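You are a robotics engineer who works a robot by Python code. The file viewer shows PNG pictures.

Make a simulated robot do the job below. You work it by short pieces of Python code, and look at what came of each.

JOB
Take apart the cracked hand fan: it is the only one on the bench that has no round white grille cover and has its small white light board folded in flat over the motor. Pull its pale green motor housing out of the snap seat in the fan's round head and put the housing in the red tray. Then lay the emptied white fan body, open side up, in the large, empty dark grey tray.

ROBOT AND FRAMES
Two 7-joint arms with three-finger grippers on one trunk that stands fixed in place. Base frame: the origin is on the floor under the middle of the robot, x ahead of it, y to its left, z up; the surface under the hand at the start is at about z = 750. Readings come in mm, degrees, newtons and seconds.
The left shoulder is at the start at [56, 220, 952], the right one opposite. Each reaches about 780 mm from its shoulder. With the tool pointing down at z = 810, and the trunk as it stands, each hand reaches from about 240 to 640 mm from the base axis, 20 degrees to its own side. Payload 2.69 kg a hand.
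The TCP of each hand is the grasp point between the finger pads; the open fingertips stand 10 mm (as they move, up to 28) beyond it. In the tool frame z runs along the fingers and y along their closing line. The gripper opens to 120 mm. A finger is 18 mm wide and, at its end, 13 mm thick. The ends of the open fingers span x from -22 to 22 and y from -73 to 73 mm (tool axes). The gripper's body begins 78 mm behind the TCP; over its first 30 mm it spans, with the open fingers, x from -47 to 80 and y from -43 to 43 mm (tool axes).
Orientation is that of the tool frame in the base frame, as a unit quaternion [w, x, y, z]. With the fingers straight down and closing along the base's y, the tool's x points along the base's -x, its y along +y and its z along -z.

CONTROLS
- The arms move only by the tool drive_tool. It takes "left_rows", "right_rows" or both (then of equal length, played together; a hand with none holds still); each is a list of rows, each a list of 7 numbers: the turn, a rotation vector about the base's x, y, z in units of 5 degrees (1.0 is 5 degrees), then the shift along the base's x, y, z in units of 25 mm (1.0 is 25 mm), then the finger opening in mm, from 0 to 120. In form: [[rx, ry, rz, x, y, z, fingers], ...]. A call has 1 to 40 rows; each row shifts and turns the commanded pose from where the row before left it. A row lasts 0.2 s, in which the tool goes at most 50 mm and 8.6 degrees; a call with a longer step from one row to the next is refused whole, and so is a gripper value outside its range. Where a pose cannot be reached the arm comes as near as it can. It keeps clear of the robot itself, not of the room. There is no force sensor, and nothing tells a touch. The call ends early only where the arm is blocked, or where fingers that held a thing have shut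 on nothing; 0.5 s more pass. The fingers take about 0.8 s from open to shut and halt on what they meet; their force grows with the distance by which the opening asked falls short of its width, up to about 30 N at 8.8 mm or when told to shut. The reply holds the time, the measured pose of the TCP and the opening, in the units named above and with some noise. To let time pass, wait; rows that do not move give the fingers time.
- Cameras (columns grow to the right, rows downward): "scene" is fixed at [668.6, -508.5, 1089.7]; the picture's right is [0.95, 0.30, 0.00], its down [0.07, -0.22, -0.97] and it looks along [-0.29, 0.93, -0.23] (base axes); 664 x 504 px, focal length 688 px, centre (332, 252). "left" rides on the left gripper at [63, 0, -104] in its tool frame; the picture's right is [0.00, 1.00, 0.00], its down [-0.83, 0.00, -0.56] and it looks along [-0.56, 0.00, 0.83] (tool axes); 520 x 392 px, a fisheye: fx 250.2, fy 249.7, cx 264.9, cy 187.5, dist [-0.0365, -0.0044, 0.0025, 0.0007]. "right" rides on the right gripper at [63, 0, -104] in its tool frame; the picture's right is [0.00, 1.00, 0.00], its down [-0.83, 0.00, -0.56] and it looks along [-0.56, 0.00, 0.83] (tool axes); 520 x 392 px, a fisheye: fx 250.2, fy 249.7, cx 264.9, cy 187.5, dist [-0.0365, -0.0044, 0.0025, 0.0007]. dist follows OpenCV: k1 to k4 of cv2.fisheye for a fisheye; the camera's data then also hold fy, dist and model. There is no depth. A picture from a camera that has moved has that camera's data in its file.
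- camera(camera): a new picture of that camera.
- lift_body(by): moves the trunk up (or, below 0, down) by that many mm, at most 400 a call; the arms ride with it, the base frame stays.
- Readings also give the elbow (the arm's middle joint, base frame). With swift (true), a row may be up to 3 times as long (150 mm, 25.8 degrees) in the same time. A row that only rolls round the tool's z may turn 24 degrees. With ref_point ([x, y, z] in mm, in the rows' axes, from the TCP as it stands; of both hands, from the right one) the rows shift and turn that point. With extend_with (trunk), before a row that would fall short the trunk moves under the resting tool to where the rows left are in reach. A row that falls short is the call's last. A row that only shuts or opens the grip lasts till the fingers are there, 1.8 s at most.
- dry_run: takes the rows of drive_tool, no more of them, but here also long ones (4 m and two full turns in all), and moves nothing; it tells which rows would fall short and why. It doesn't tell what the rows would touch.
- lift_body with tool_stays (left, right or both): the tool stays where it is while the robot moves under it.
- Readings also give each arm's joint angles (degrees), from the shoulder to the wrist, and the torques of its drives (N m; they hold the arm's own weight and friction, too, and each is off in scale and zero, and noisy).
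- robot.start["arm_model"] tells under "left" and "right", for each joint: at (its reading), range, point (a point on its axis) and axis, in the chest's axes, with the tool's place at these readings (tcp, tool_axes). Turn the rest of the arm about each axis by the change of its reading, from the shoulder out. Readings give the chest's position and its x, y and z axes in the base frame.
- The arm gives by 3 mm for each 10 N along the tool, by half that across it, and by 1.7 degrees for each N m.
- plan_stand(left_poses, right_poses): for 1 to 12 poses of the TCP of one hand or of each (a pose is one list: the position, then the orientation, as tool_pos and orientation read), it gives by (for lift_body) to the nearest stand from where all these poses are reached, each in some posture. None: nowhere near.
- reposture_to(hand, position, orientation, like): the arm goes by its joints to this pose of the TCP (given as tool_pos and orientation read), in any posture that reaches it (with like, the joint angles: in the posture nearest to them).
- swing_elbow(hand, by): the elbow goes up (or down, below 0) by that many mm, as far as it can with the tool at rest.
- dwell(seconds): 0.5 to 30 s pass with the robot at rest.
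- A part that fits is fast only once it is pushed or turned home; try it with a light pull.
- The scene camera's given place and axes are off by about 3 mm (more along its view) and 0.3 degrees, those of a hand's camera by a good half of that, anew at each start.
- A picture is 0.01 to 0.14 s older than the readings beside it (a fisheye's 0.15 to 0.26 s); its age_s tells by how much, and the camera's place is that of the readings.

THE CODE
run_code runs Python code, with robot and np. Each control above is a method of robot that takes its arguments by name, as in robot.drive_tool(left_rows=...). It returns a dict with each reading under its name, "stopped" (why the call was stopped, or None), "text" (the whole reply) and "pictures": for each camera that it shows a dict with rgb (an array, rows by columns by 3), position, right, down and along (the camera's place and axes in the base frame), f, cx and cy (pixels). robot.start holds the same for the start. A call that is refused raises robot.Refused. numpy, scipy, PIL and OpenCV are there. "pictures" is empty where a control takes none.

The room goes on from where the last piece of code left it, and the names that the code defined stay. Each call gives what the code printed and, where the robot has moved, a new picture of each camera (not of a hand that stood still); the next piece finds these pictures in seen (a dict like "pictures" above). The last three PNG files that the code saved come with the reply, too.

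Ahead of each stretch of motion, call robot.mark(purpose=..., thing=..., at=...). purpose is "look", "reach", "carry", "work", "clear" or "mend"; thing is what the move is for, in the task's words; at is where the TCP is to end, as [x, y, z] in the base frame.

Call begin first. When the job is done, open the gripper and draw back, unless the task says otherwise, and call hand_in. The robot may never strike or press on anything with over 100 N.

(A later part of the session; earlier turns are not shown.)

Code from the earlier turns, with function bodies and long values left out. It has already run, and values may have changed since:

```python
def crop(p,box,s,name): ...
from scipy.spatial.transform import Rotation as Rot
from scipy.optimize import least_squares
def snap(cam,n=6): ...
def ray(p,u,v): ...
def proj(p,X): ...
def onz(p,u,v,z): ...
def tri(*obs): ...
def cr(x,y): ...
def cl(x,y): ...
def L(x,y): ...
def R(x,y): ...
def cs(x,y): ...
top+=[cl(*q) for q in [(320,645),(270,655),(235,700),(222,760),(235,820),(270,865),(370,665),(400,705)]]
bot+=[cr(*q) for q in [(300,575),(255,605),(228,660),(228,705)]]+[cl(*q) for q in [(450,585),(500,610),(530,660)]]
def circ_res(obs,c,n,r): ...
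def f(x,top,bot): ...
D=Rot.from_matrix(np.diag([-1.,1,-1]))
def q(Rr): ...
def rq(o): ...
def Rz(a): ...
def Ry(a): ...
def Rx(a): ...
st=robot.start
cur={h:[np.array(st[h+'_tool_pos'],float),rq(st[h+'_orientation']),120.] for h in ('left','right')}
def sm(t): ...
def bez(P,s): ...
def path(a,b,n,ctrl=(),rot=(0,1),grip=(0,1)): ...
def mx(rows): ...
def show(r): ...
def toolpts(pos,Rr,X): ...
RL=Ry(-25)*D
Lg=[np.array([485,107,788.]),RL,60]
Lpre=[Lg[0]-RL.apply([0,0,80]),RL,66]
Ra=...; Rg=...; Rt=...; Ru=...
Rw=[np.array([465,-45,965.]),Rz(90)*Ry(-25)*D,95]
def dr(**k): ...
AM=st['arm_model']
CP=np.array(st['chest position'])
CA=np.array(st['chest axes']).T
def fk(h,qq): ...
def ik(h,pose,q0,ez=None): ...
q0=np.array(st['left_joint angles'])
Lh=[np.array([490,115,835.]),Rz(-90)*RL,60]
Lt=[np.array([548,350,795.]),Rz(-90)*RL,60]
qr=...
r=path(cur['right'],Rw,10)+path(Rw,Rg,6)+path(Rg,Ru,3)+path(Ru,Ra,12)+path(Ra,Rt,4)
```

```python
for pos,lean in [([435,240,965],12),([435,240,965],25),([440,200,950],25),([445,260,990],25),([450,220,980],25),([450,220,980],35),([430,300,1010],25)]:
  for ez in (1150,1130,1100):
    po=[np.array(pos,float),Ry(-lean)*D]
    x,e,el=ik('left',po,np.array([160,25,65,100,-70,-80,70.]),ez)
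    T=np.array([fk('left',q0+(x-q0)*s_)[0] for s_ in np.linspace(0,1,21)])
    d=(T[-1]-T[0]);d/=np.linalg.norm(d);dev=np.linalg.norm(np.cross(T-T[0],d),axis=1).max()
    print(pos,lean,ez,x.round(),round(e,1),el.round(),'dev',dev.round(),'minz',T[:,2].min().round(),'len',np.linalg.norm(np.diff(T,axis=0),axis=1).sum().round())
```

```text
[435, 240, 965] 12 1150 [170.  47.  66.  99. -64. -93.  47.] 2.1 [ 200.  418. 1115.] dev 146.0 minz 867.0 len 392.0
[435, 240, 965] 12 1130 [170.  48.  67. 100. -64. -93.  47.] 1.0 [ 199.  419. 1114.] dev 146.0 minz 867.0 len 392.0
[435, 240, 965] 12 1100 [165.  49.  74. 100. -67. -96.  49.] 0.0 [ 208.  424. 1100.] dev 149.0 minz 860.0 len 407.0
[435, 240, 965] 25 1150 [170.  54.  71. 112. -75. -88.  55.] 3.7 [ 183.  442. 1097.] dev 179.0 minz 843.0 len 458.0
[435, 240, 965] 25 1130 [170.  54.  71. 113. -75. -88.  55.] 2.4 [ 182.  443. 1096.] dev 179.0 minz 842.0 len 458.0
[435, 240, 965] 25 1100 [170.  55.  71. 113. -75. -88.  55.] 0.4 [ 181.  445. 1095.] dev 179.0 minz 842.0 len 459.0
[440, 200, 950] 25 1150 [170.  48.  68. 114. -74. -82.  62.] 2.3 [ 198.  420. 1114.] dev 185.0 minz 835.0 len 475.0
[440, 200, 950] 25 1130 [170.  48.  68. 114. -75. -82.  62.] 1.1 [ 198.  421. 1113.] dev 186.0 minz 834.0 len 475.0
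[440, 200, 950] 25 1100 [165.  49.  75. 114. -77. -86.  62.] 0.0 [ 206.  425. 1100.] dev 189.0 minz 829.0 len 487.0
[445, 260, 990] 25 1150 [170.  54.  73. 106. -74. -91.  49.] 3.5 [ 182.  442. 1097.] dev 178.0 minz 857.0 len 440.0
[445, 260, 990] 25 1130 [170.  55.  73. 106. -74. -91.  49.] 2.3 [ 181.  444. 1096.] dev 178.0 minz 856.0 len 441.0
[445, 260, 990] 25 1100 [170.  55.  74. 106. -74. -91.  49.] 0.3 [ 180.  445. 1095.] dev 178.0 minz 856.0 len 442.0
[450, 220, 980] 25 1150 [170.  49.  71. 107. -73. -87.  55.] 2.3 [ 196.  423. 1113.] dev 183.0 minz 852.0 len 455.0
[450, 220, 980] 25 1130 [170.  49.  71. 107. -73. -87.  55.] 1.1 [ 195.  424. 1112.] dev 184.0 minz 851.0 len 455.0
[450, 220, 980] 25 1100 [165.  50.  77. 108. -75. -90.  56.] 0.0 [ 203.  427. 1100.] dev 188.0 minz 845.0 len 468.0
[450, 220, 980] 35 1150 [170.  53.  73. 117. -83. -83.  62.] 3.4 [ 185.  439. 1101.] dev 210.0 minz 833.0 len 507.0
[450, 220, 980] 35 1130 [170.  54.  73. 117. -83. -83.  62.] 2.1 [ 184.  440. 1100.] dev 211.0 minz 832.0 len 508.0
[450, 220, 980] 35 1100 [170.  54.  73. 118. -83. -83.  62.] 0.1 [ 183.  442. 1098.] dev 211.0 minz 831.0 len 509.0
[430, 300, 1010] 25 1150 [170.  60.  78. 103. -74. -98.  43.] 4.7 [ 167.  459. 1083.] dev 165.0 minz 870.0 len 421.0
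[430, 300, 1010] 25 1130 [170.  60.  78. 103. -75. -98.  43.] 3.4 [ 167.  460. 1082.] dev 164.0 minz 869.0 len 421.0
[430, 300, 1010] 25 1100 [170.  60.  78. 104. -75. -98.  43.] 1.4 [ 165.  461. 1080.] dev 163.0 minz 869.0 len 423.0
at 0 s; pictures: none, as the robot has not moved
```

```python
res=[]
for xx in (440,470,500):
 for yy in (160,200,250):
  for zz in (890,920,950):
   for lean in (0,10):
    for ez in (1150,1110):
     po=[np.array([xx,yy,zz],float),Ry(-lean)*D]
     x,e,el=ik('left',po,np.array([160,25,55,80,-50,-80,50.]),ez)
     if e>0.5 or x[0]>168: continue
     T=np.array([fk('left',q0+(x-q0)*s_)[0] for s_ in np.linspace(0,1,15)])
     d=(T[-1]-T[0]);d/=np.linalg.norm(d);dev=np.linalg.norm(np.cross(T-T[0],d),axis=1).max()
     ln=np.linalg.norm(np.diff(T,axis=0),axis=1).sum()+np.linalg.norm(po[0]-Lpre[0])
     res.append((round(ln),[xx,yy,zz],lean,x.round(),el.round(),round(dev),round(T[:,2].min())))
res.sort(key=lambda a:a[0])
for a in res[:30]: print(*a)
```

```text
447 [500, 160, 890] 0 [167.  16.  37.  76. -35. -77.  31.] [ 263.  283. 1150.] 98 866
450 [500, 160, 920] 0 [167.  17.  42.  72. -38. -83.  32.] [ 262.  287. 1150.] 98 886
455 [470, 160, 920] 0 [168.  23.  49.  82. -44. -84.  40.] [ 250.  317. 1150.] 113 873
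457 [500, 200, 950] 0 [168.  21.  44.  68. -40. -90.  28.] [ 253.  309. 1150.] 97 905
458 [500, 160, 950] 0 [166.  17.  47.  67. -39. -90.  32.] [ 262.  286. 1150.] 98 905
467 [470, 160, 950] 0 [168.  23.  54.  78. -45. -90.  40.] [ 250.  316. 1150.] 113 891
486 [470, 160, 890] 0 [158.  29.  62.  86. -56. -87.  48.] [ 271.  343. 1110.] 132 833
487 [500, 160, 890] 0 [157.  24.  58.  76. -54. -86.  41.] [ 282.  320. 1110.] 123 841
491 [500, 160, 920] 0 [156.  24.  64.  72. -56. -93.  41.] [ 283.  318. 1110.] 123 859
492 [440, 160, 890] 0 [159.  33.  64.  95. -57. -87.  53.] [ 259.  361. 1110.] 136 829
492 [470, 160, 920] 0 [157.  29.  68.  82. -57. -93.  47.] [ 272.  341. 1110.] 132 851
496 [500, 200, 920] 0 [158.  29.  61.  74. -56. -93.  37.] [ 272.  341. 1110.] 121 861
497 [500, 200, 890] 0 [158.  29.  55.  78. -54. -87.  37.] [ 271.  343. 1110.] 121 843
499 [440, 160, 920] 0 [158.  33.  70.  91. -58. -93.  53.] [ 260.  360. 1110.] 136 847
499 [470, 200, 890] 0 [160.  34.  58.  88. -56. -87.  43.] [ 256.  365. 1110.] 129 836
499 [470, 200, 920] 0 [159.  34.  64.  84. -57. -93.  43.] [ 257.  364. 1110.] 128 854
502 [500, 160, 950] 0 [ 155.   23.   70.   67.  -58. -100.   41.] [ 285.  313. 1110.] 123 877
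502 [500, 200, 950] 0 [ 157.   28.   67.   68.  -58. -100.   36.] [ 274.  336. 1110.] 122 879
504 [440, 200, 920] 0 [161.  38.  65.  93. -57. -93.  48.] [ 243.  382. 1110.] 130 851
505 [440, 200, 890] 0 [162.  38.  60.  96. -57. -87.  48.] [ 242.  384. 1110.] 130 832
507 [470, 160, 950] 0 [ 156.   28.   74.   78.  -59. -100.   47.] [ 274.  336. 1110.] 133 868
507 [470, 200, 950] 0 [ 158.   33.   70.   79.  -59. -100.   43.] [ 260.  360. 1110.] 129 871
509 [500, 250, 920] 0 [160.  34.  56.  73. -56. -93.  30.] [ 257.  364. 1110.] 115 865
510 [500, 250, 950] 0 [ 159.   33.   63.   68.  -58. -100.   30.] [ 260.  360. 1110.] 116 883
513 [440, 200, 950] 0 [ 160.   38.   72.   88.  -58. -100.   48.] [ 246.  379. 1110.] 130 867
513 [470, 250, 920] 0 [163.  39.  58.  84. -57. -93.  36.] [ 239.  387. 1110.] 120 859
514 [440, 160, 950] 0 [ 157.   33.   76.   87.  -58. -100.   53.] [ 263.  355. 1110.] 136 863
515 [470, 250, 950] 0 [ 162.   38.   64.   79.  -59. -100.   36.] [ 243.  383. 1110.] 121 876
515 [500, 250, 890] 0 [161.  34.  50.  78. -54. -87.  30.] [ 256.  366. 1110.] 115 847
517 [440, 250, 920] 0 [166.  44.  58.  93. -57. -93.  40.] [ 221.  405. 1110.] 119 857
at 0 s; pictures: none, as the robot has not moved
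```

```python
po=[np.array([480,195,935.]),D,120.]
x,e,el=ik('left',po,np.array([160,25,55,80,-50,-80,50.]),1125);print(x.round(),e,el)
robot.mark(purpose='reach',thing='handle of the cracked hand fan',at=[480,195,935])
r=robot.reposture_to(hand='left',position=po[0].tolist(),orientation=q(po[1]),like=x.tolist())
cur['left']=po;show(r);print(r['chest position'])
L1=snap('left');S1=snap('scene')
crop(L1,(110,30,270,230),5,'a.png')
```

```text
[162.  30.  59.  78. -53. -93.  39.] 0.0005562959933121751 [ 257.38843887  345.28587171 1125.00464547]
stopped None t 3.4
left [480.3, 195.2, 936.4] cmd [480. 195. 935.] rot err [0.11 0.34 0.11] w 120.0 
  q [161.9, 29.8, 59.4, 77.7, -53.1, -93.3, 38.7] tq [11.23, -2.73, 7.64, -2.14, 0.05, -0.06, 0.03] elbow [257.8, 346.3, 1124.6]
right [440.0, -34.7, 983.6] cmd [439.9 -34.8 983.7] rot err [0. 0. 0.] w 119.8 
  q [165.6, 7.8, 65.8, 68.5, -41.6, -95.2, 52.6] tq [16.93, 3.33, 5.25, -5.32, 0.04, 0.18, 0.19] elbow [260.6, -233.8, 1161.4]
[38.9, 0.3, 961.5]
at 3 s; pictures: scene, left, a.png
```

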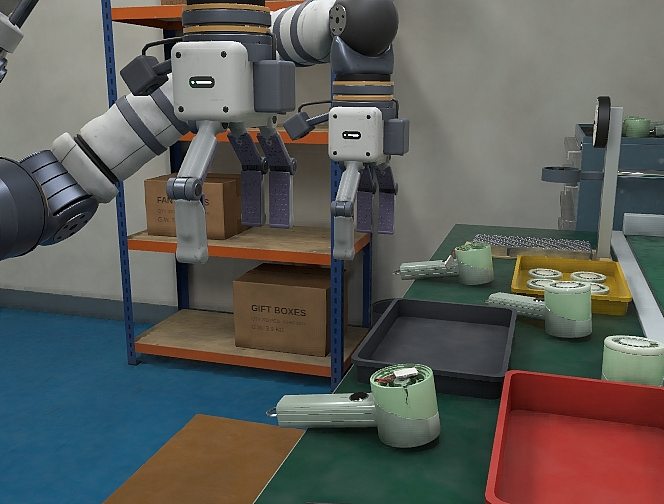

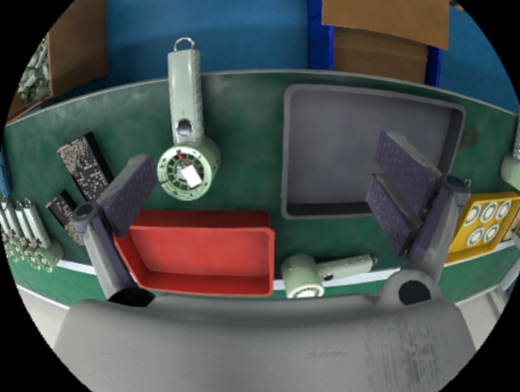

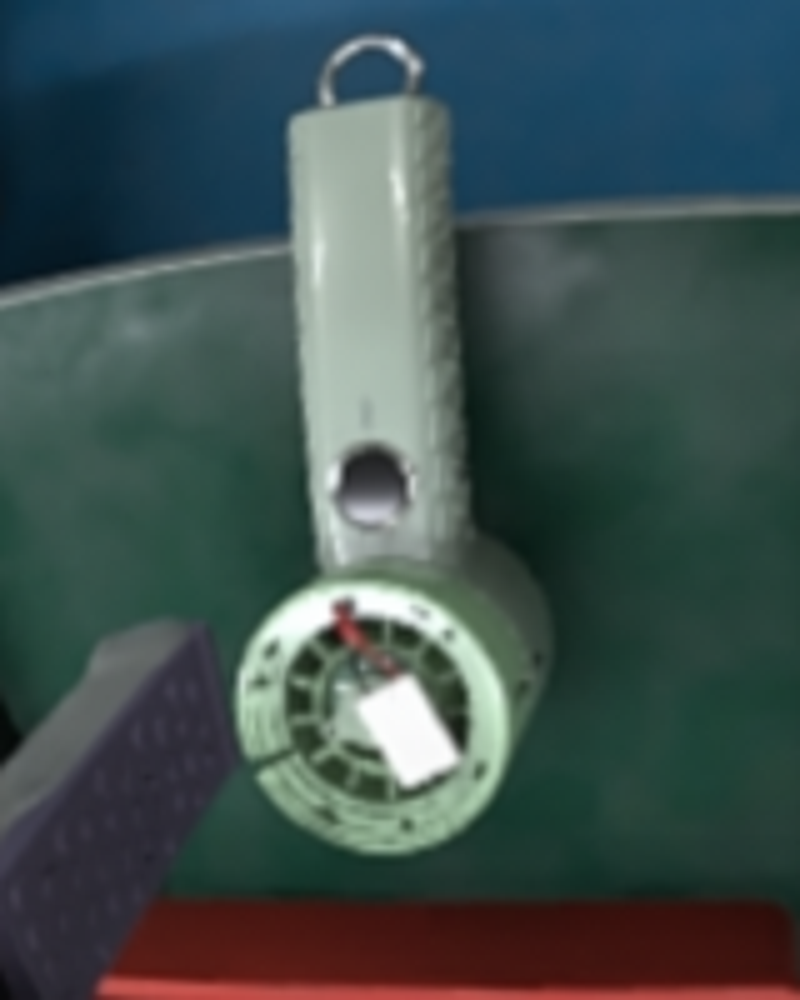

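```python
def cl1(x,y): return (L1,110+x/5-.5,30+y/5-.5)
print('button',tri(cs(624,280),cr(410,542),cl1(372,486)))
print('ring',tri(cs(70,375),cr(413,104),cl1(370,40)))
top1=top+[cl1(*a) for a in [(365,580),(300,595),(255,640),(236,710),(255,785),(310,840),(385,857),(460,830),(505,760),(507,685),(470,620),(420,588)]]
s=least_squares(f,[545,107,815,-.15,0,29,62,30],args=(top1,bot+[cl1(490,535),cl1(535,575),cl1(553,630)]));print(s.x.round(2),np.degrees(np.arctan(s.x[3:5])),np.std(s.fun))
d=ray(S1,295,100);print('box',S1['position']+d*((-15-S1['position'][1])/d[1]))
d=ray(S1,121,70);print('cam',S1['position']+d*((-45-S1['position'][1])/d[1]))
d=ray(S1,140,98);print('cam low',S1['position']+d*((-35-S1['position'][1])/d[1]))
for yaw in (-90,-105):
    Lh=[np.array([490,115,835.]),Rz(yaw)*RL,60]
    Lt=[np.array([540,350,795.]),Rz(yaw)*RL,60]
    Rw=[np.array([465,-45,965.]),Rz(180+yaw)*Ry(-25)*D,95]
    Rg=[np.array([480,55,865.]),Rw[1],95]
    Ru=[np.array([480,30,915.]),Rw[1],95]
    l=path(cur['left'],Lpre,6)+path(Lpre,Lg,2)+path(Lg,Lh,6)+path(Lh,Lh,12)+path(Lh,Lt,4)
    r=path(cur['right'],Rw,6)+path(Rw,Rw,8)+path(Rw,Rg,3)+path(Rg,Ru,2)+path(Ru,Ra,5)+path(Ra,Rt,2)+path(Rt,Rt,4)
    print(yaw,dr(left_rows=l,right_rows=r))
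```

```text
button (array([501.8, 107.3, 789.3]), [array([-0.5,  1.3]), array([1. , 2.7]), array([-0.7, -2.6])])
ring (array([402. , 105.5, 758.3]), [array([-0.3,  1. ]), array([0.7, 2.2]), array([-0.5, -2.2])])
[ 5.4481e+02  1.0861e+02  8.1847e+02 -1.7000e-01  2.0000e-02  3.1770e+01
  5.9770e+01  3.1600e+01] [-9.57065994  1.06559927] 1.549518545035724
box [ 484.05130753  -15.         1082.13246939]
cam [ 355.7187414   -45.         1104.07243312]
cam low [ 364.20252573  -35.         1083.39350322]
-90 every row is in reach
-105 every row is in reach
at 3 s; pictures: scene
```

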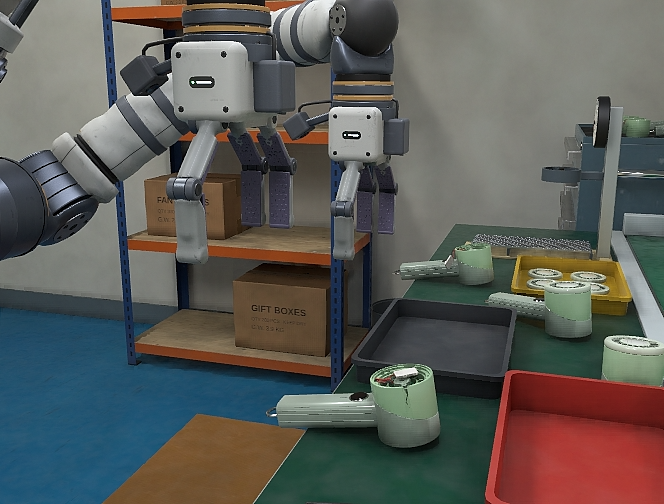

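```python
def go(left=None,right=None,n=8,lk={},rk={},check=True):
    k={}
    if left is not None: k['left_rows']=path(cur['left'],left,n,**lk)
    if right is not None: k['right_rows']=path(cur['right'],right,n,**rk)
    print([mx(v) for v in k.values()])
    if check:
        t=dr(**k)
        if 'every row' not in t: print(t);return None
    r=robot.drive_tool(**k)
    if left is not None: cur['left']=list(left)
    if right is not None: cur['right']=list(right)
    show(r);return r
RL=Rz(1)*Ry(-22)*D
Lg=[np.array([488,107,789.]),RL,60]
Lpre=[Lg[0]-RL.apply([0,0,55]),RL,60]
Rw=[np.array([455,-50,955.]),Rz(80)*Ry(-25)*D,90]
robot.mark(purpose='reach',thing='handle of the cracked hand fan',at=Lpre[0].round().tolist())
r=go(Lpre,Rw,n=15)
L2=snap('left');S2=snap('scene');R2=snap('right')
crop(L2,(160,20,380,280),4,'a.png');crop(S2,(250,240,470,460),5,'b.png')
```

```text
[(np.float64(2.2), np.float64(13.0)), (np.float64(8.3), np.float64(3.6))]
stopped None t 6.8
left [466.3, 106.2, 839.1] cmd [467.4 106.6 840. ] rot err [ 0.28 -0.15 -0.01] w 60.5 
  q [156.7, 29.8, 63.1, 112.4, -83.8, -68.1, 78.9] tq [10.83, -0.01, 8.48, -1.63, -0.45, 0.09, 0.0] elbow [273.6, 342.8, 1105.1]
right [454.1, -50.8, 955.6] cmd [455. -50. 955.] rot err [0.18 0.27 0.1 ] w 89.8 
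  q [145.0, 32.1, 92.1, 88.6, -58.7, -82.4, -19.1] tq [18.63, 0.6, 7.25, -2.31, 0.22, 0.65, 0.28] elbow [289.9, -348.5, 1068.8]
at 7 s; pictures: scene, right, left, a.png, b.png
```

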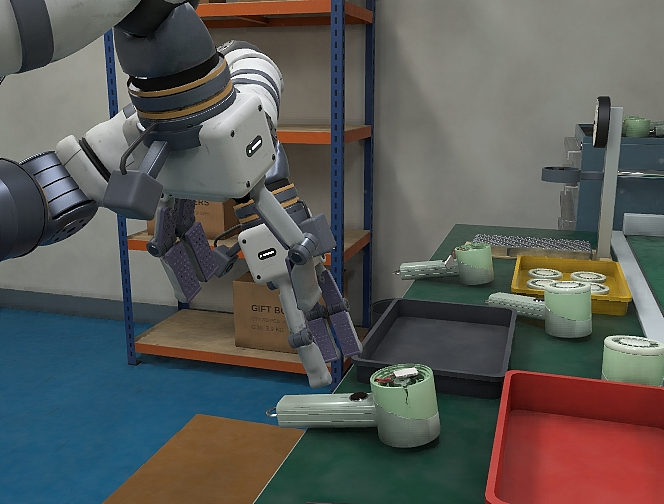

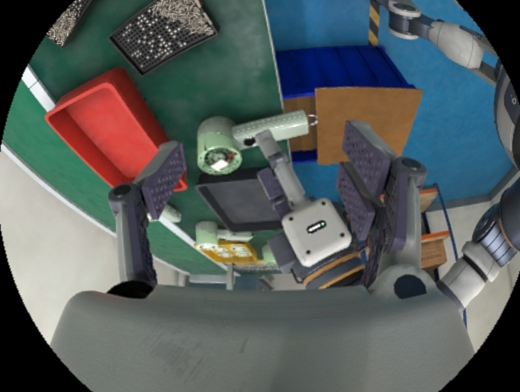

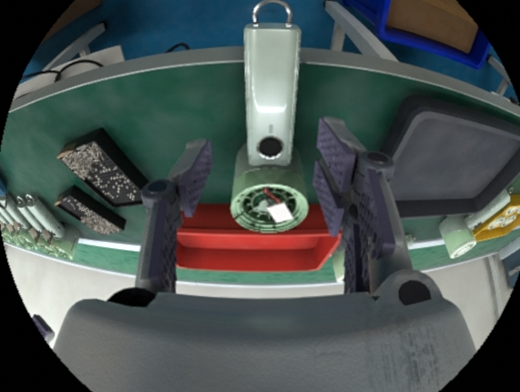

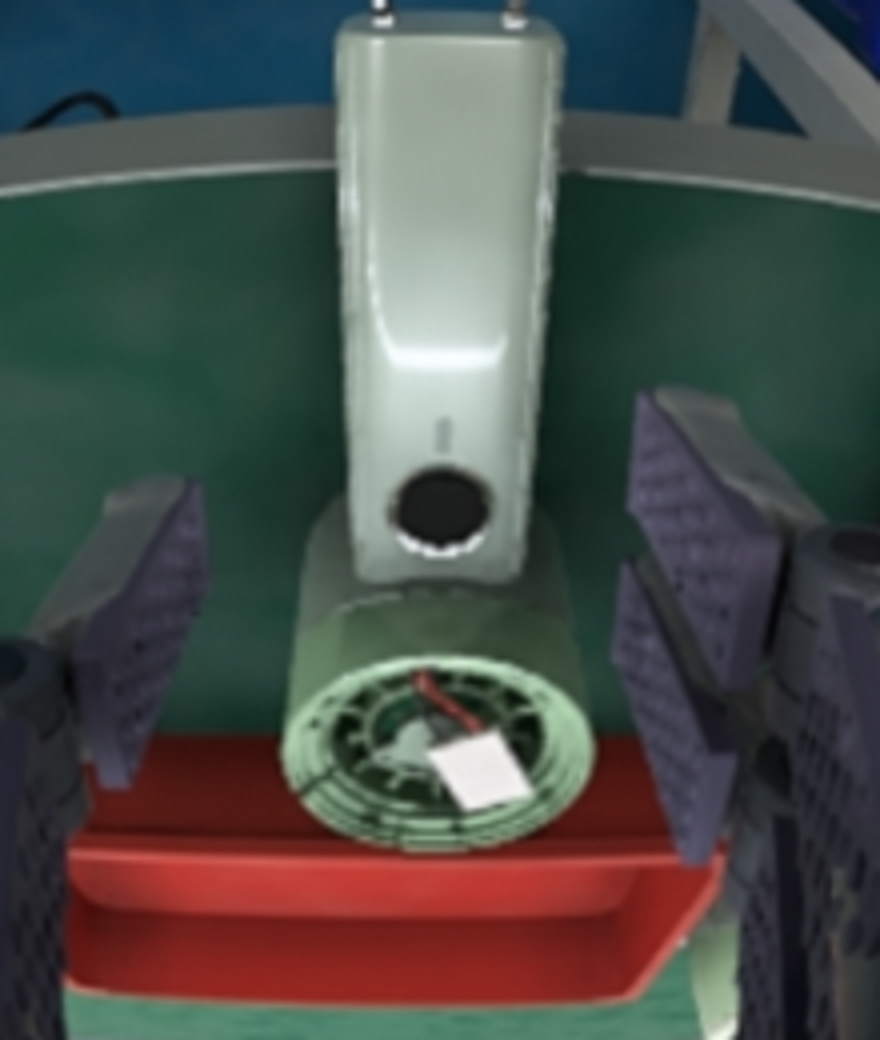

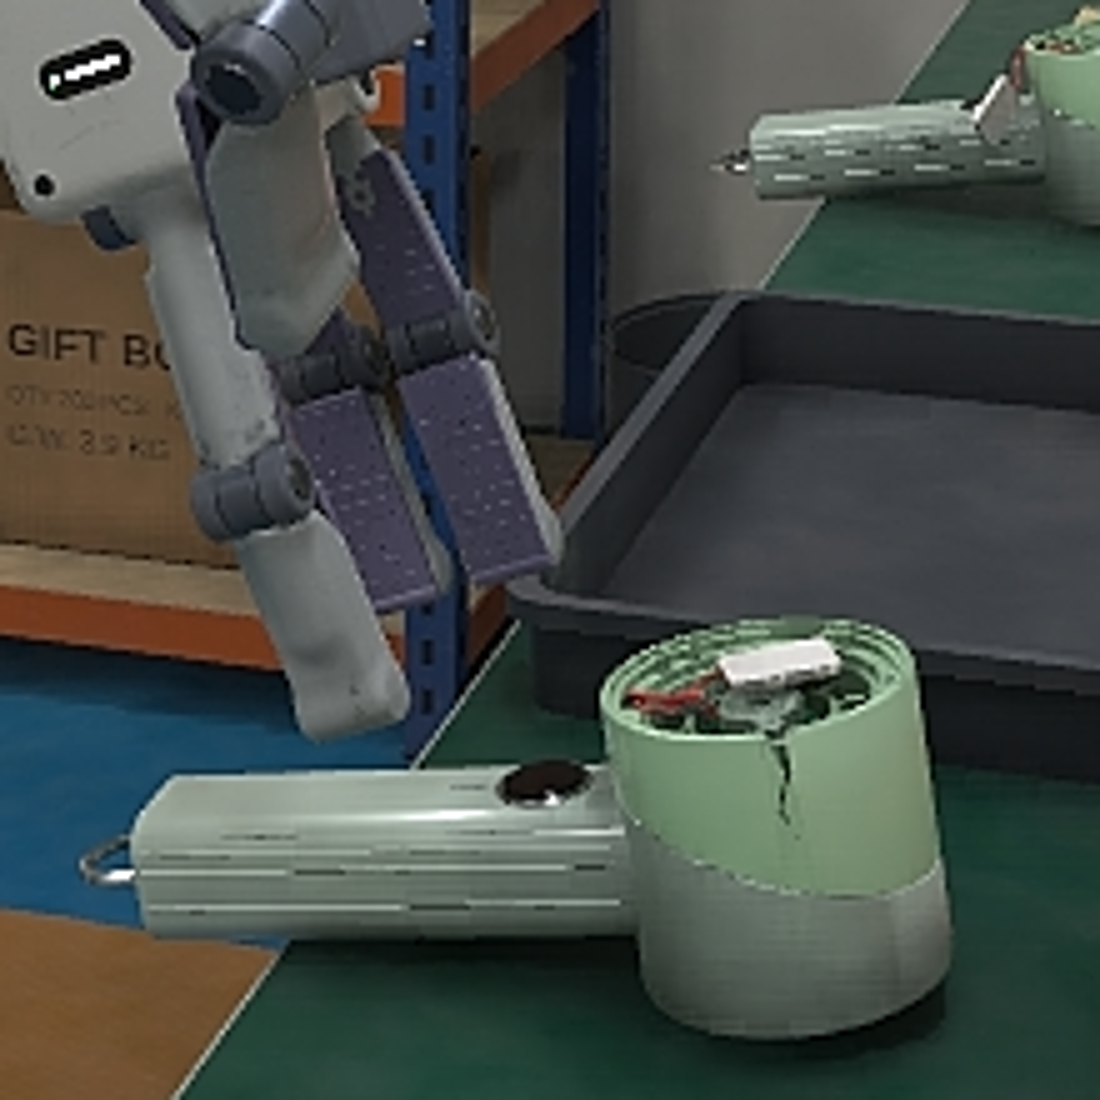

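```python
def meas(r,h): return np.array(r[h+'_tool_pos']),rq(r[h+'_orientation'])
def intool(X,m): return m[1].inv().apply(np.array(X)-m[0])
def onplane(o,P0,n):
    p,u,v=o;d=ray(p,u,v);return p['position']+d*((np.array(P0)-p['position'])@n)/(d@n)
def C(p,x0,y0,s): return lambda x,y:(p,x0+x/s-.5,y0+y/s-.5)
m=meas(r,'left');ny=m[1].apply([0,1,0])
s2=C(S2,250,240,5);l2=C(L2,160,20,4)
for a in [(438,600),(475,588),(553,562),(400,378),(475,358)]: print('scene',intool(onplane(s2(*a),m[0]+ny*30.2,ny),m).round(1))
for a in [(640,392),(627,510),(622,562),(612,662)]: print('hand',intool(onplane(l2(*a),m[0]+ny*30.2,ny),m).round(1))
for a in [(200,480),(212,580)]: print('hand',intool(onplane(l2(*a),m[0]-ny*30.2,ny),m).round(1))
print('button',tri(s2(545,782),l2(441,508)))
for a,z in [((337,60),765),((565,60),765),((355,560),784),((526,560),784),((281,750),817),((596,745),817)]: print(onz(*l2(*a),z).round(1))
top2=top[:14]+[l2(*a) for a in [(440,657),(360,668),(305,700),(281,750),(305,805),(370,843),(440,853),(520,838),(578,795),(596,745),(570,695),(510,665)]]
s=least_squares(f,[545,107,815,-.15,0,29,62,30],args=(top2,bot[:8]));print(s.x.round(2),np.degrees(np.arctan(s.x[3:5])),np.std(s.fun))
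```

```text
scene [ 4.5 30.2 24.6]
scene [-4.3 30.2 24.2]
scene [-22.6  30.2  23.5]
scene [ -6.   30.2 -23.1]
scene [-23.1  30.2 -22.4]
hand [21.8 30.2 22.2]
hand [ 3.3 30.2 23.9]
hand [-5.1 30.2 23.8]
hand [-22.3  30.2  23.1]
hand [  9.  -30.2  22.2]
hand [ -7.2 -30.2  22.5]
button (array([501. , 111.3, 788.9]), [array([-0.2,  0.2]), array([0.3, 0.5])])
[424.   94.1 765. ]
[423.2 128.5 765. ]
[520.7  94.6 784. ]
[520.4 128.7 784. ]
[539.2  80.4 817. ]
[537.1 142.1 817. ]
[ 5.4392e+02  1.1134e+02  8.1754e+02 -1.7000e-01  0.0000e+00  3.1250e+01
  6.0830e+01  3.0510e+01] [-9.58653082  0.14103999] 0.4358353555087238
at 7 s; pictures: none, as the robot has not moved
```

```python
RL=Ry(-22)*D
Lg=[np.array([488.5,111.3,788.5]),RL,56]
robot.mark(purpose='reach',thing='handle of the cracked hand fan',at=Lg[0].tolist())
r=go(Lg,None,n=6,lk=dict(ctrl=[[476,111.3,819]]))
S3=snap('scene',3);L3=snap('left',3)
crop(L3,(160,20,380,280),4,'a.png');crop(S3,(250,280,470,460),5,'b.png')
```

```text
[(np.float64(0.2), np.float64(14.0))]
stopped None t 8.4
left [488.8, 111.8, 788.6] cmd [488.5 111.3 788.5] rot err [ 0.25  0.21 -0.07] w 57.3 
  q [150.0, 28.9, 59.6, 109.7, -90.5, -63.2, 78.5] tq [11.32, -0.21, 8.75, -1.16, -0.56, 0.23, 0.0] elbow [292.6, 340.1, 1079.9]
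right [454.1, -50.6, 955.7] cmd [455. -50. 955.] rot err [0.09 0.2  0.08] w 89.8 
  q [145.1, 32.0, 92.1, 88.6, -58.7, -82.5, -19.0] tq [17.49, 0.45, 7.24, -2.75, 0.25, 0.62, 0.21] elbow [290.4, -349.6, 1067.6]
at 8 s; pictures: scene, left, a.png, b.png
```

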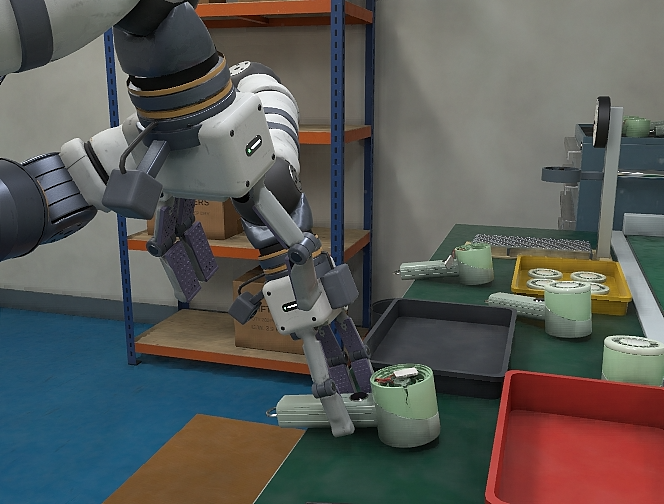

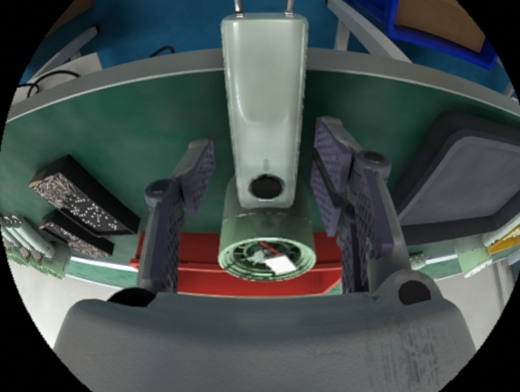

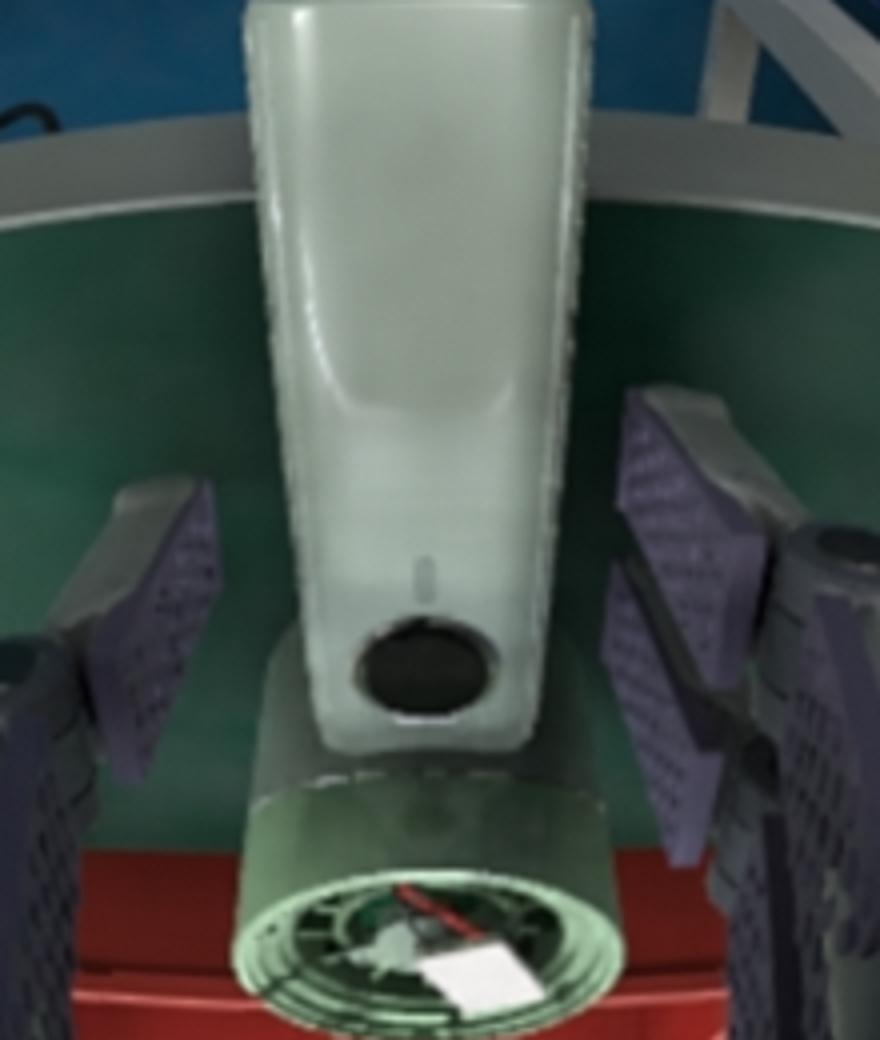

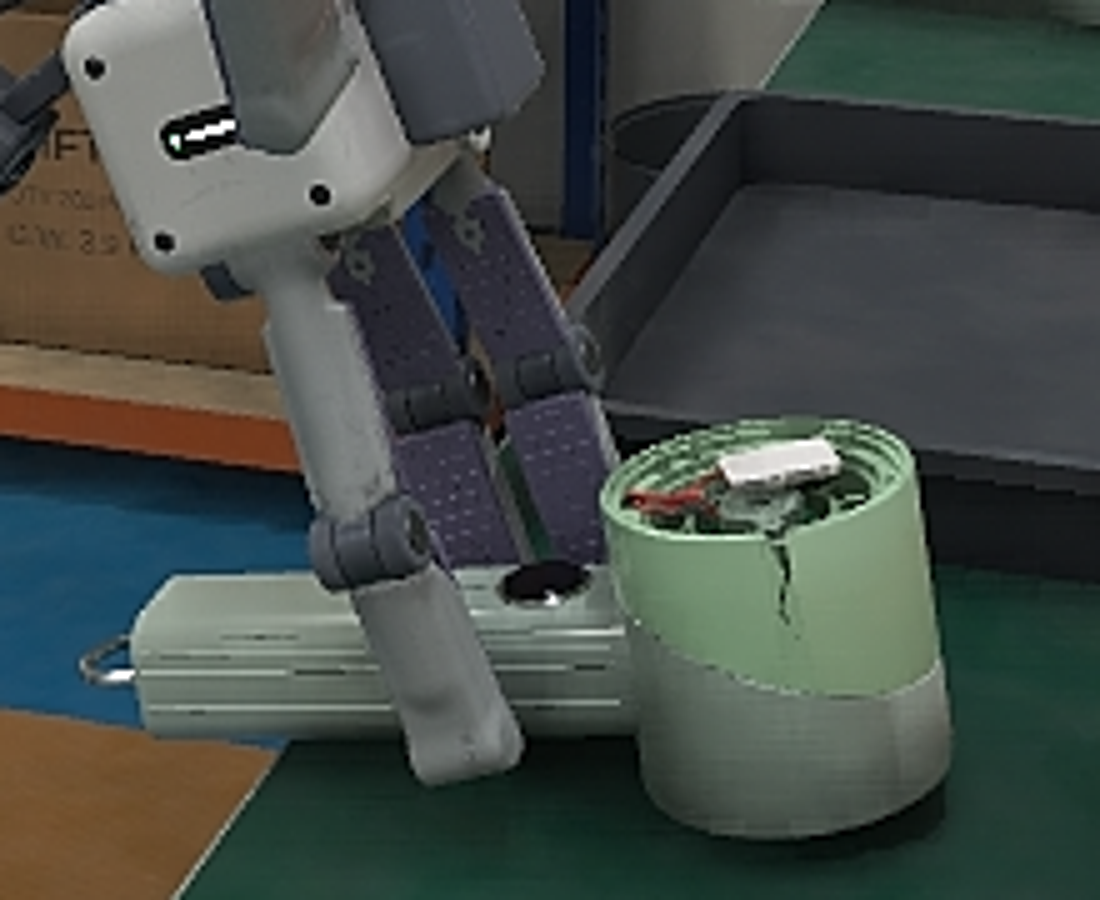

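```python
def grip(h,w,extra=0):
    r=robot.drive_tool(**{h+'_rows':[[0,0,0,0,0,0,w]]*(1+extra)});cur[h]=[cur[h][0],cur[h][1],w];show(r);return r
r=grip('left',0)
S3=snap('scene',3);L3=snap('left',3);mL3=meas(r,'left')
crop(L3,(160,20,380,290),4,'a.png');crop(S3,(250,280,470,460),5,'b.png')
```

```text
stopped None t 9.3
left [488.8, 111.9, 788.6] cmd [488.5 111.3 788.5] rot err [0.22 0.21 0.04] w 33.4 
  q [150.0, 28.9, 59.6, 109.7, -90.5, -63.2, 78.5] tq [11.37, -0.58, 8.7, -1.04, -0.48, 0.09, 0.06] elbow [292.6, 340.1, 1079.9]
right [454.1, -50.7, 955.6] cmd [455. -50. 955.] rot err [0.18 0.27 0.1 ] w 89.8 
  q [145.0, 32.0, 92.1, 88.6, -58.7, -82.5, -19.0] tq [18.12, 0.25, 7.21, -2.75, 0.24, 0.62, 0.2] elbow [290.4, -349.6, 1067.6]
at 9 s; pictures: scene, left, a.png, b.png
```

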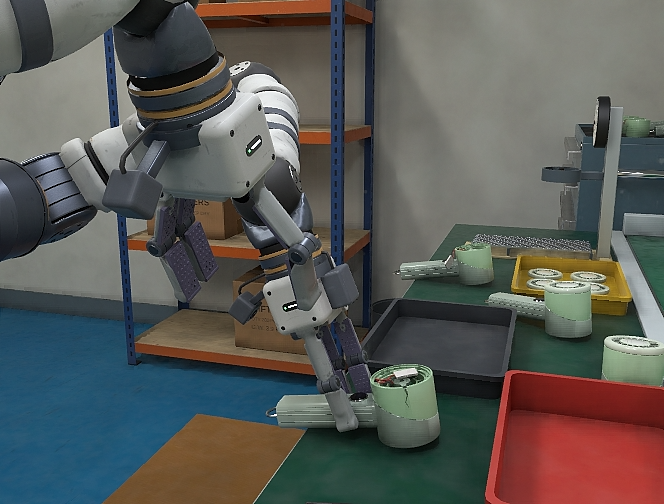

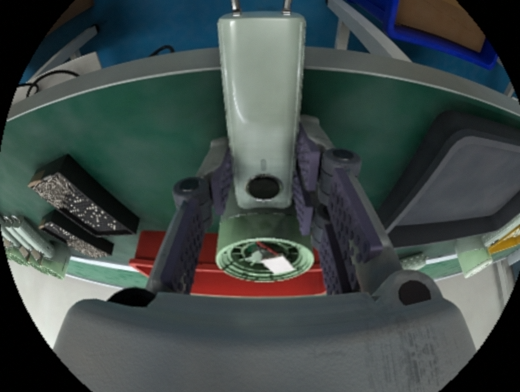

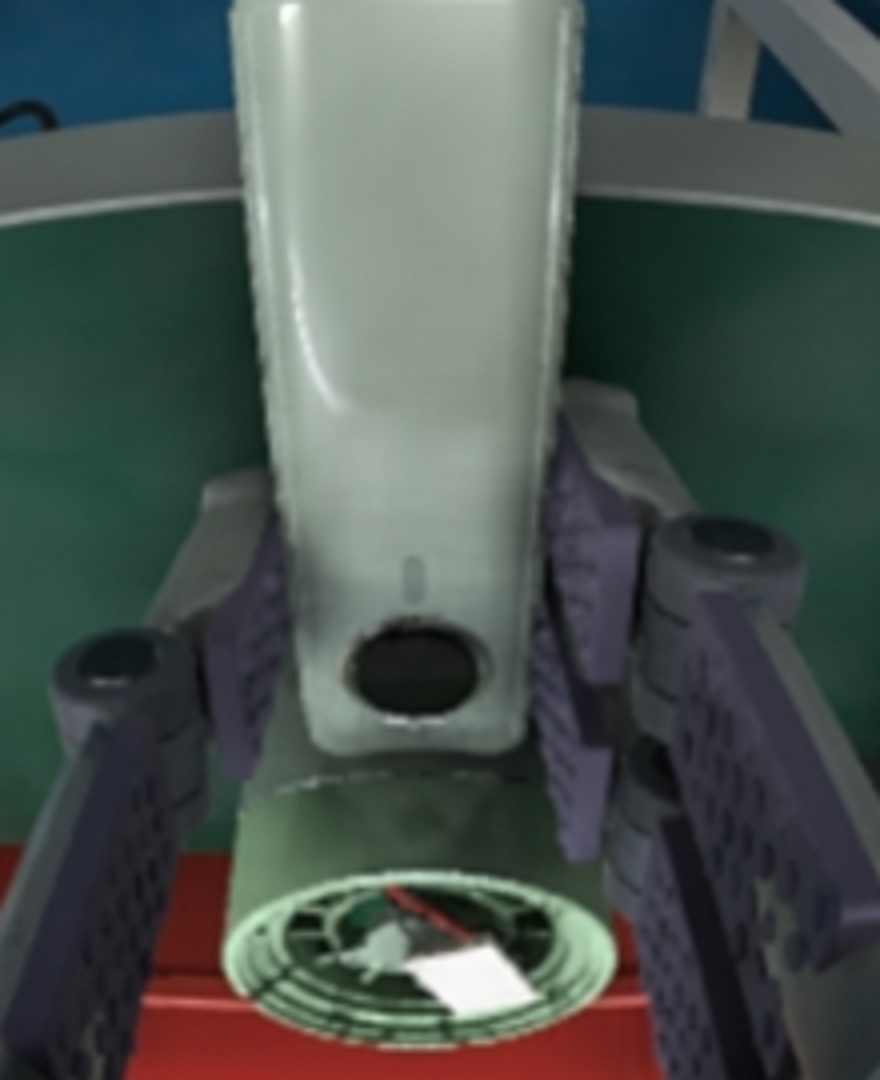

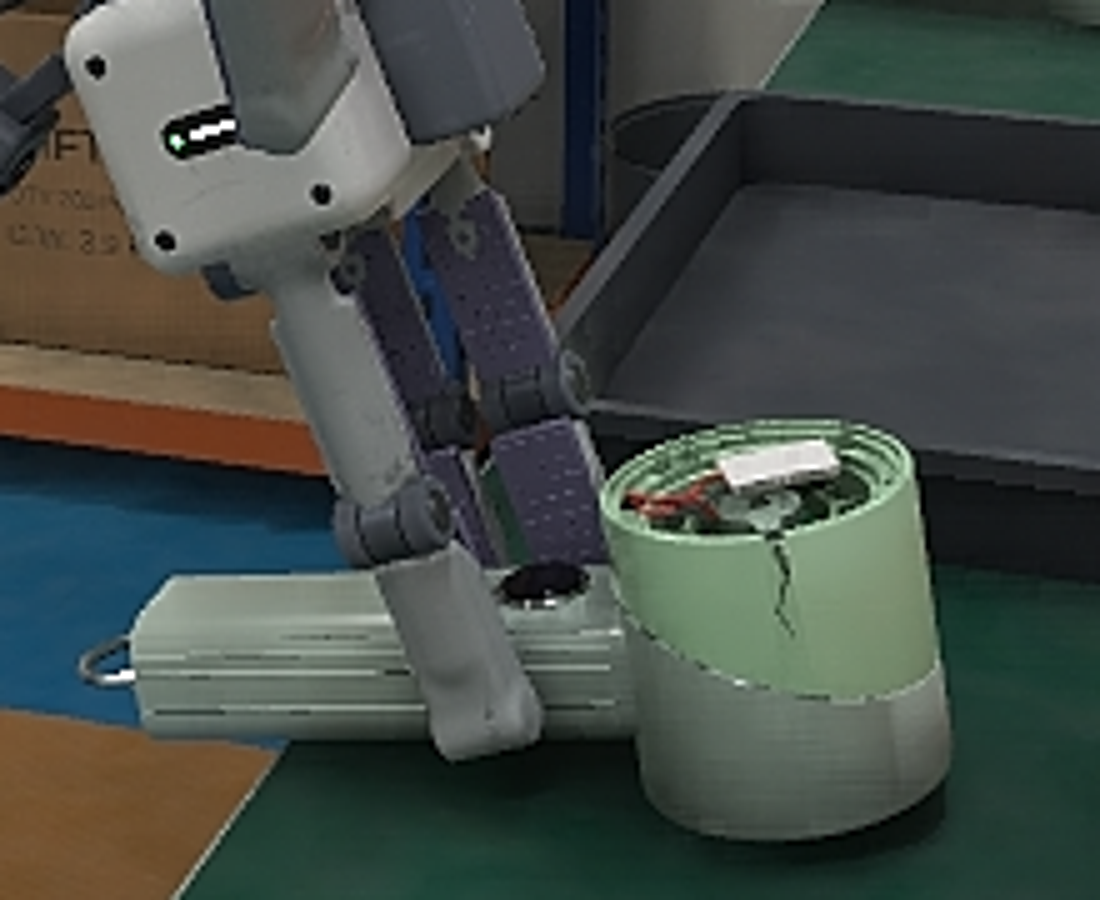

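```python
topL=intool([543.7,110.6,817.5],mL3); axL=mL3[1].inv().apply([-np.sin(np.radians(9.6)),0,np.cos(np.radians(9.6))]);print(topL,axL)
Lh=[np.array([492,125,838.]),Rz(-100)*Ry(-18)*D,0]
robot.mark(purpose='carry',thing='cracked hand fan',at=Lh[0].tolist())
r=go(Lh,None,n=22,lk=dict(ctrl=[[488.5,111.3,835],[490,115,838]],rot=(.15,1)))
S4=snap('scene',4);L4=snap('left',4);R4=snap('right',6)
crop(L4,(160,20,380,290),4,'a.png');crop(S4,(250,250,470,430),5,'b.png');crop(R4,(170,100,360,280),5,'c.png')
```

```text
[-61.7060479   -1.22797833  -6.46264043] [-0.21112481  0.00399887 -0.97745093]
[(np.float64(8.0), np.float64(5.2))]
stopped None t 14.0
left [491.9, 125.5, 838.6] cmd [492. 125. 838.] rot err [ 0.   -0.25  0.1 ] w 33.4 
  q [137.7, 35.6, 78.9, 82.9, -60.1, -81.4, -54.7] tq [12.98, -1.2, 11.05, -0.9, 0.42, 0.47, 0.02] elbow [296.9, 368.6, 1033.4]
right [454.2, -50.7, 955.6] cmd [455. -50. 955.] rot err [0.09 0.2  0.08] w 89.8 
  q [145.0, 32.0, 92.1, 88.6, -58.7, -82.4, -19.0] tq [17.86, 0.57, 7.22, -2.7, 0.27, 0.62, 0.21] elbow [290.4, -349.6, 1067.6]
at 14 s; pictures: scene, left, a.png, b.png, c.png
```

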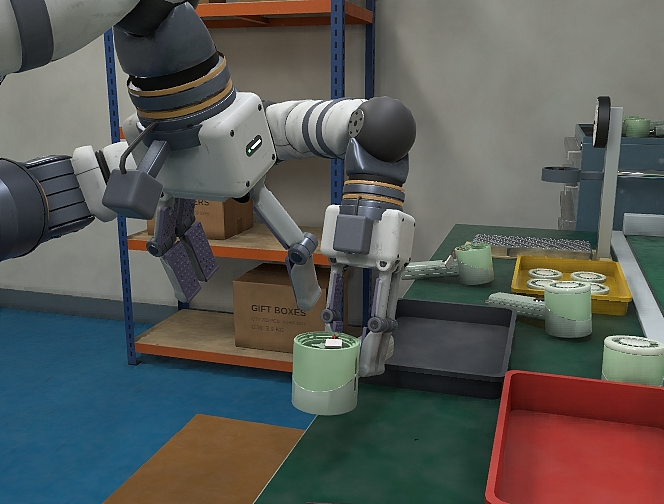

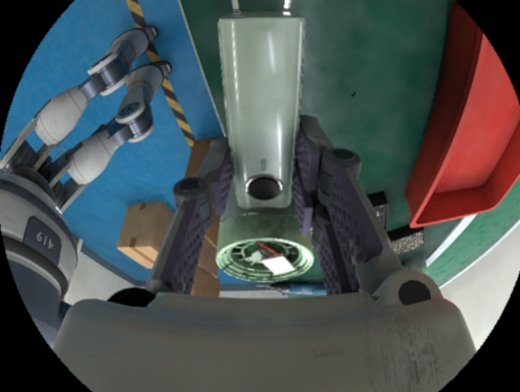

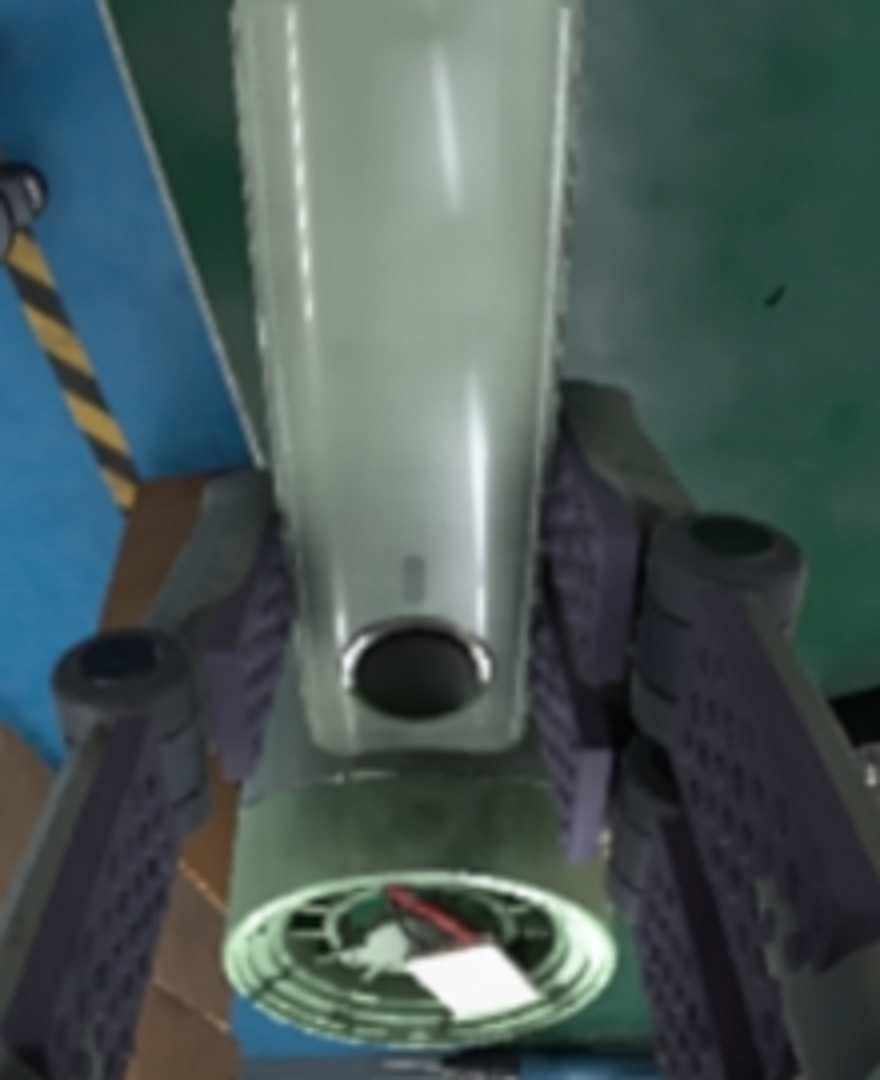

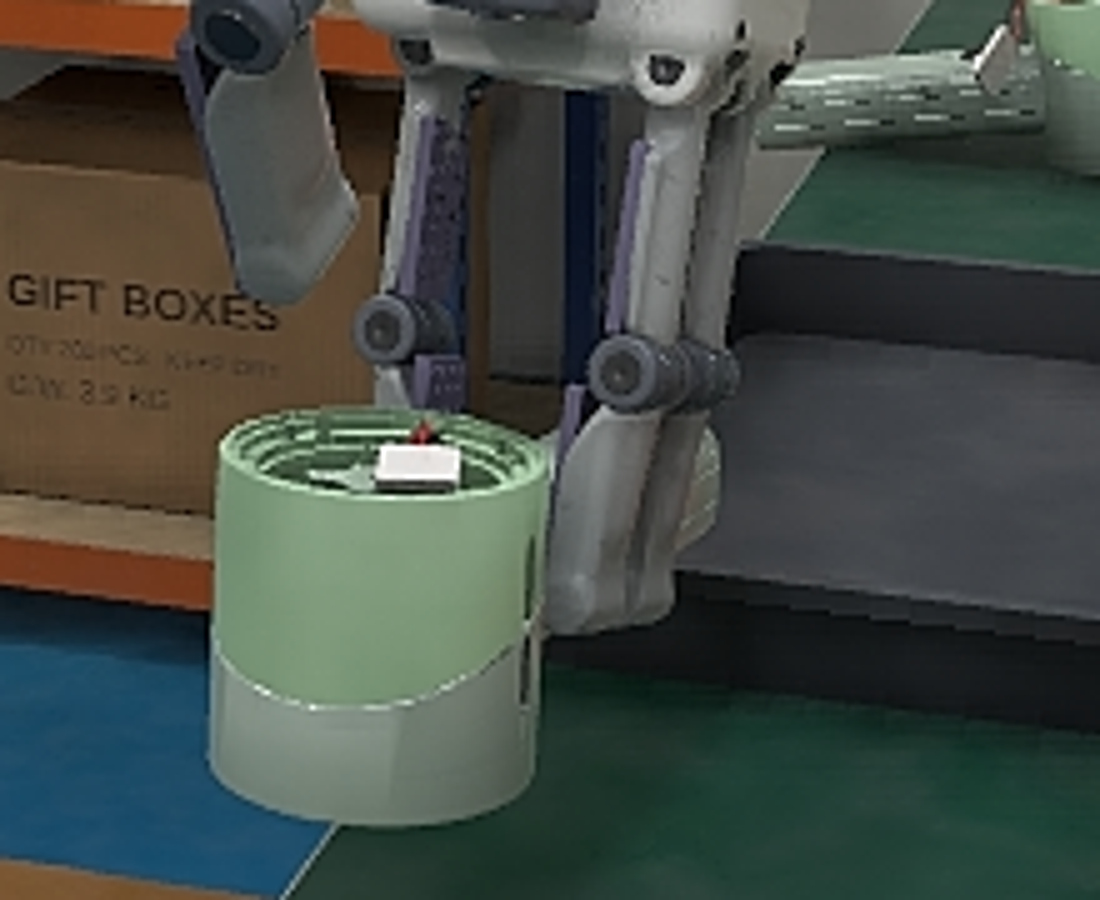

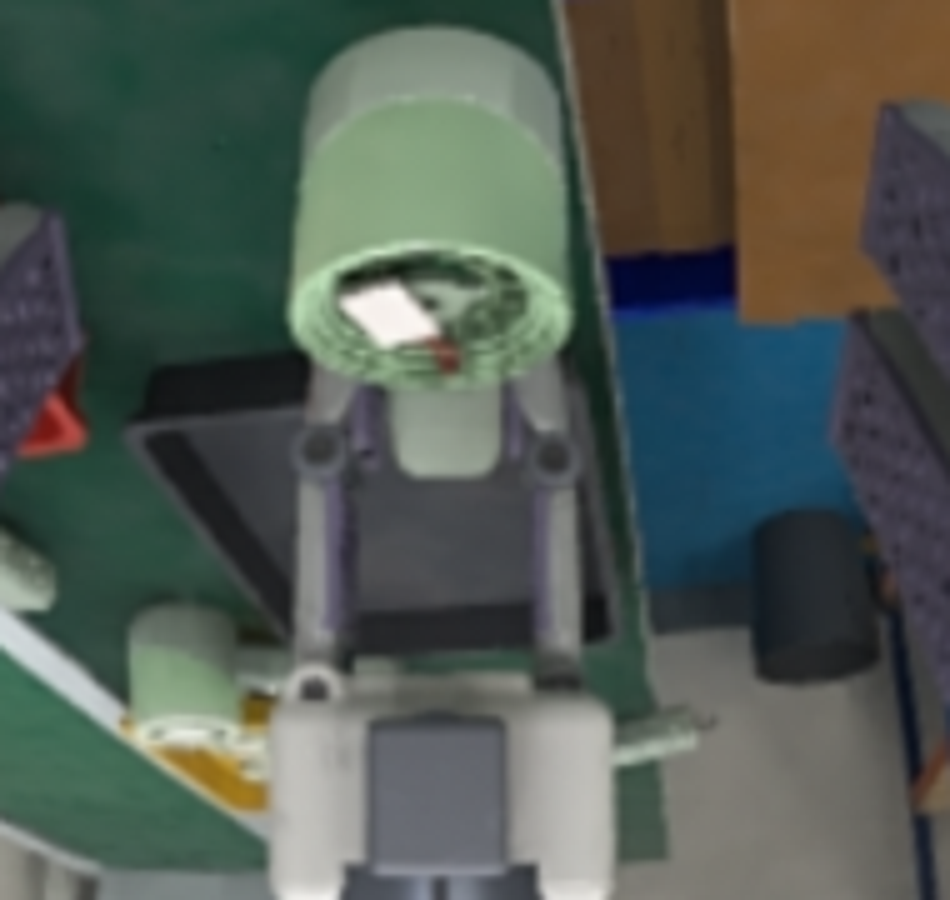

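```python
mL=meas(r,'left');mR=meas(r,'right')
Tp=mL[0]+mL[1].apply(topL);A=mL[1].apply(axL);print('pred',Tp.round(1),A.round(3))
s4=C(S4,250,250,5);r4=C(R4,170,100,5)
t4=[s4(*a) for a in [(219,450),(245,423),(310,408),(380,407),(470,415),(530,437),(550,462),(520,487),(450,500),(380,501),(300,492),(240,473)]]+[r4(*a) for a in [(430,240),(360,250),(310,278),(291,315),(315,360),(370,385),(435,392),(500,383),(552,355),(572,310),(550,272),(495,247)]]
b4=[s4(*a) for a in [(210,765),(240,797),(300,818),(375,826),(450,820),(510,800),(533,778)]]+[r4(*a) for a in [(312,88),(345,50),(390,32),(435,27),(490,36),(535,62),(555,95)]]
s=least_squares(f,[*Tp,0,.1,31,60,30.5],args=(t4,b4));print(s.x.round(2),s.x[3:5],np.std(s.fun))
Tf=s.x[:3];Af=np.array([*s.x[3:5],1]);Af/=np.linalg.norm(Af)
Yf=mL[1].apply([0,1,0]);Hf=np.cross(Yf,Af);Hf/=np.linalg.norm(Hf)
def oncyl(o,T,A,rad):
    p,u,v=o;d=ray(p,u,v);w=p['position']-T;dp=d-A*(d@A);wp=w-A*(w@A)
    a=dp@dp;b=2*dp@wp;c=wp@wp-rad**2;t=(-b-np.sqrt(max(b*b-4*a*c,0)))/2/a;X=w+t*d;return np.array([X@Hf,X@Yf,X@A]).round(1)
for a in [(215,655),(260,690),(340,708),(440,693),(500,655),(530,620)]: print('seam s',oncyl(s4(*a),Tf,Af,31))
for a in [(300,185),(340,125),(430,96),(520,125),(562,185)]: print('seam r',oncyl(r4(*a),Tf,Af,31))
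ny=mR[1].apply([0,1,0])
for a in [(885,103),(862,245),(850,318),(832,440)]: print('hand',intool(onplane(r4(*a),mR[0]+ny*45,ny),mR).round(1))
for a in [(60,212),(83,345)]: print('hand',intool(onplane(r4(*a),mR[0]-ny*45,ny),mR).round(1))
print('top in right tool',intool(Tf,mR),intool(Tp,mR))
```

```text
pred [480.8  69.9 863.8] [0.017 0.099 0.995]
[4.8286e+02 5.9070e+01 8.6504e+02 0.0000e+00 8.0000e-02 3.0500e+01
 5.9440e+01 3.0480e+01] [0.00186059 0.07792842] 0.7844049230375503
seam s [ 23.8 -19.7 -34.9]
seam s [ 30.3  -6.4 -37. ]
seam s [ 29.6   9.5 -37.4]
seam s [ 19.7  24.2 -35. ]
seam s [  7.9  30.2 -30.4]
seam s [ -2.4  31.1 -26.7]
seam r [ 14.3  27.7 -28.3]
seam r [ 25.1  18.5 -35.9]
seam r [ 31.   -0.8 -38.4]
seam r [ 23.6 -19.8 -36.4]
seam r [  9.3 -29.3 -31.1]
hand [23.3 45.  22.9]
hand [ 5.4 45.  23.9]
hand [-4.3 45.  24.1]
hand [-21.   45.   22.8]
hand [ 12.2 -45.   17.9]
hand [ -4.9 -45.   18.3]
top in right tool [-64.08732857  -9.65498742 129.89564675] [-72.8558581   -5.79672168 135.41674191]
at 14 s; pictures: none, as the robot has not moved
```

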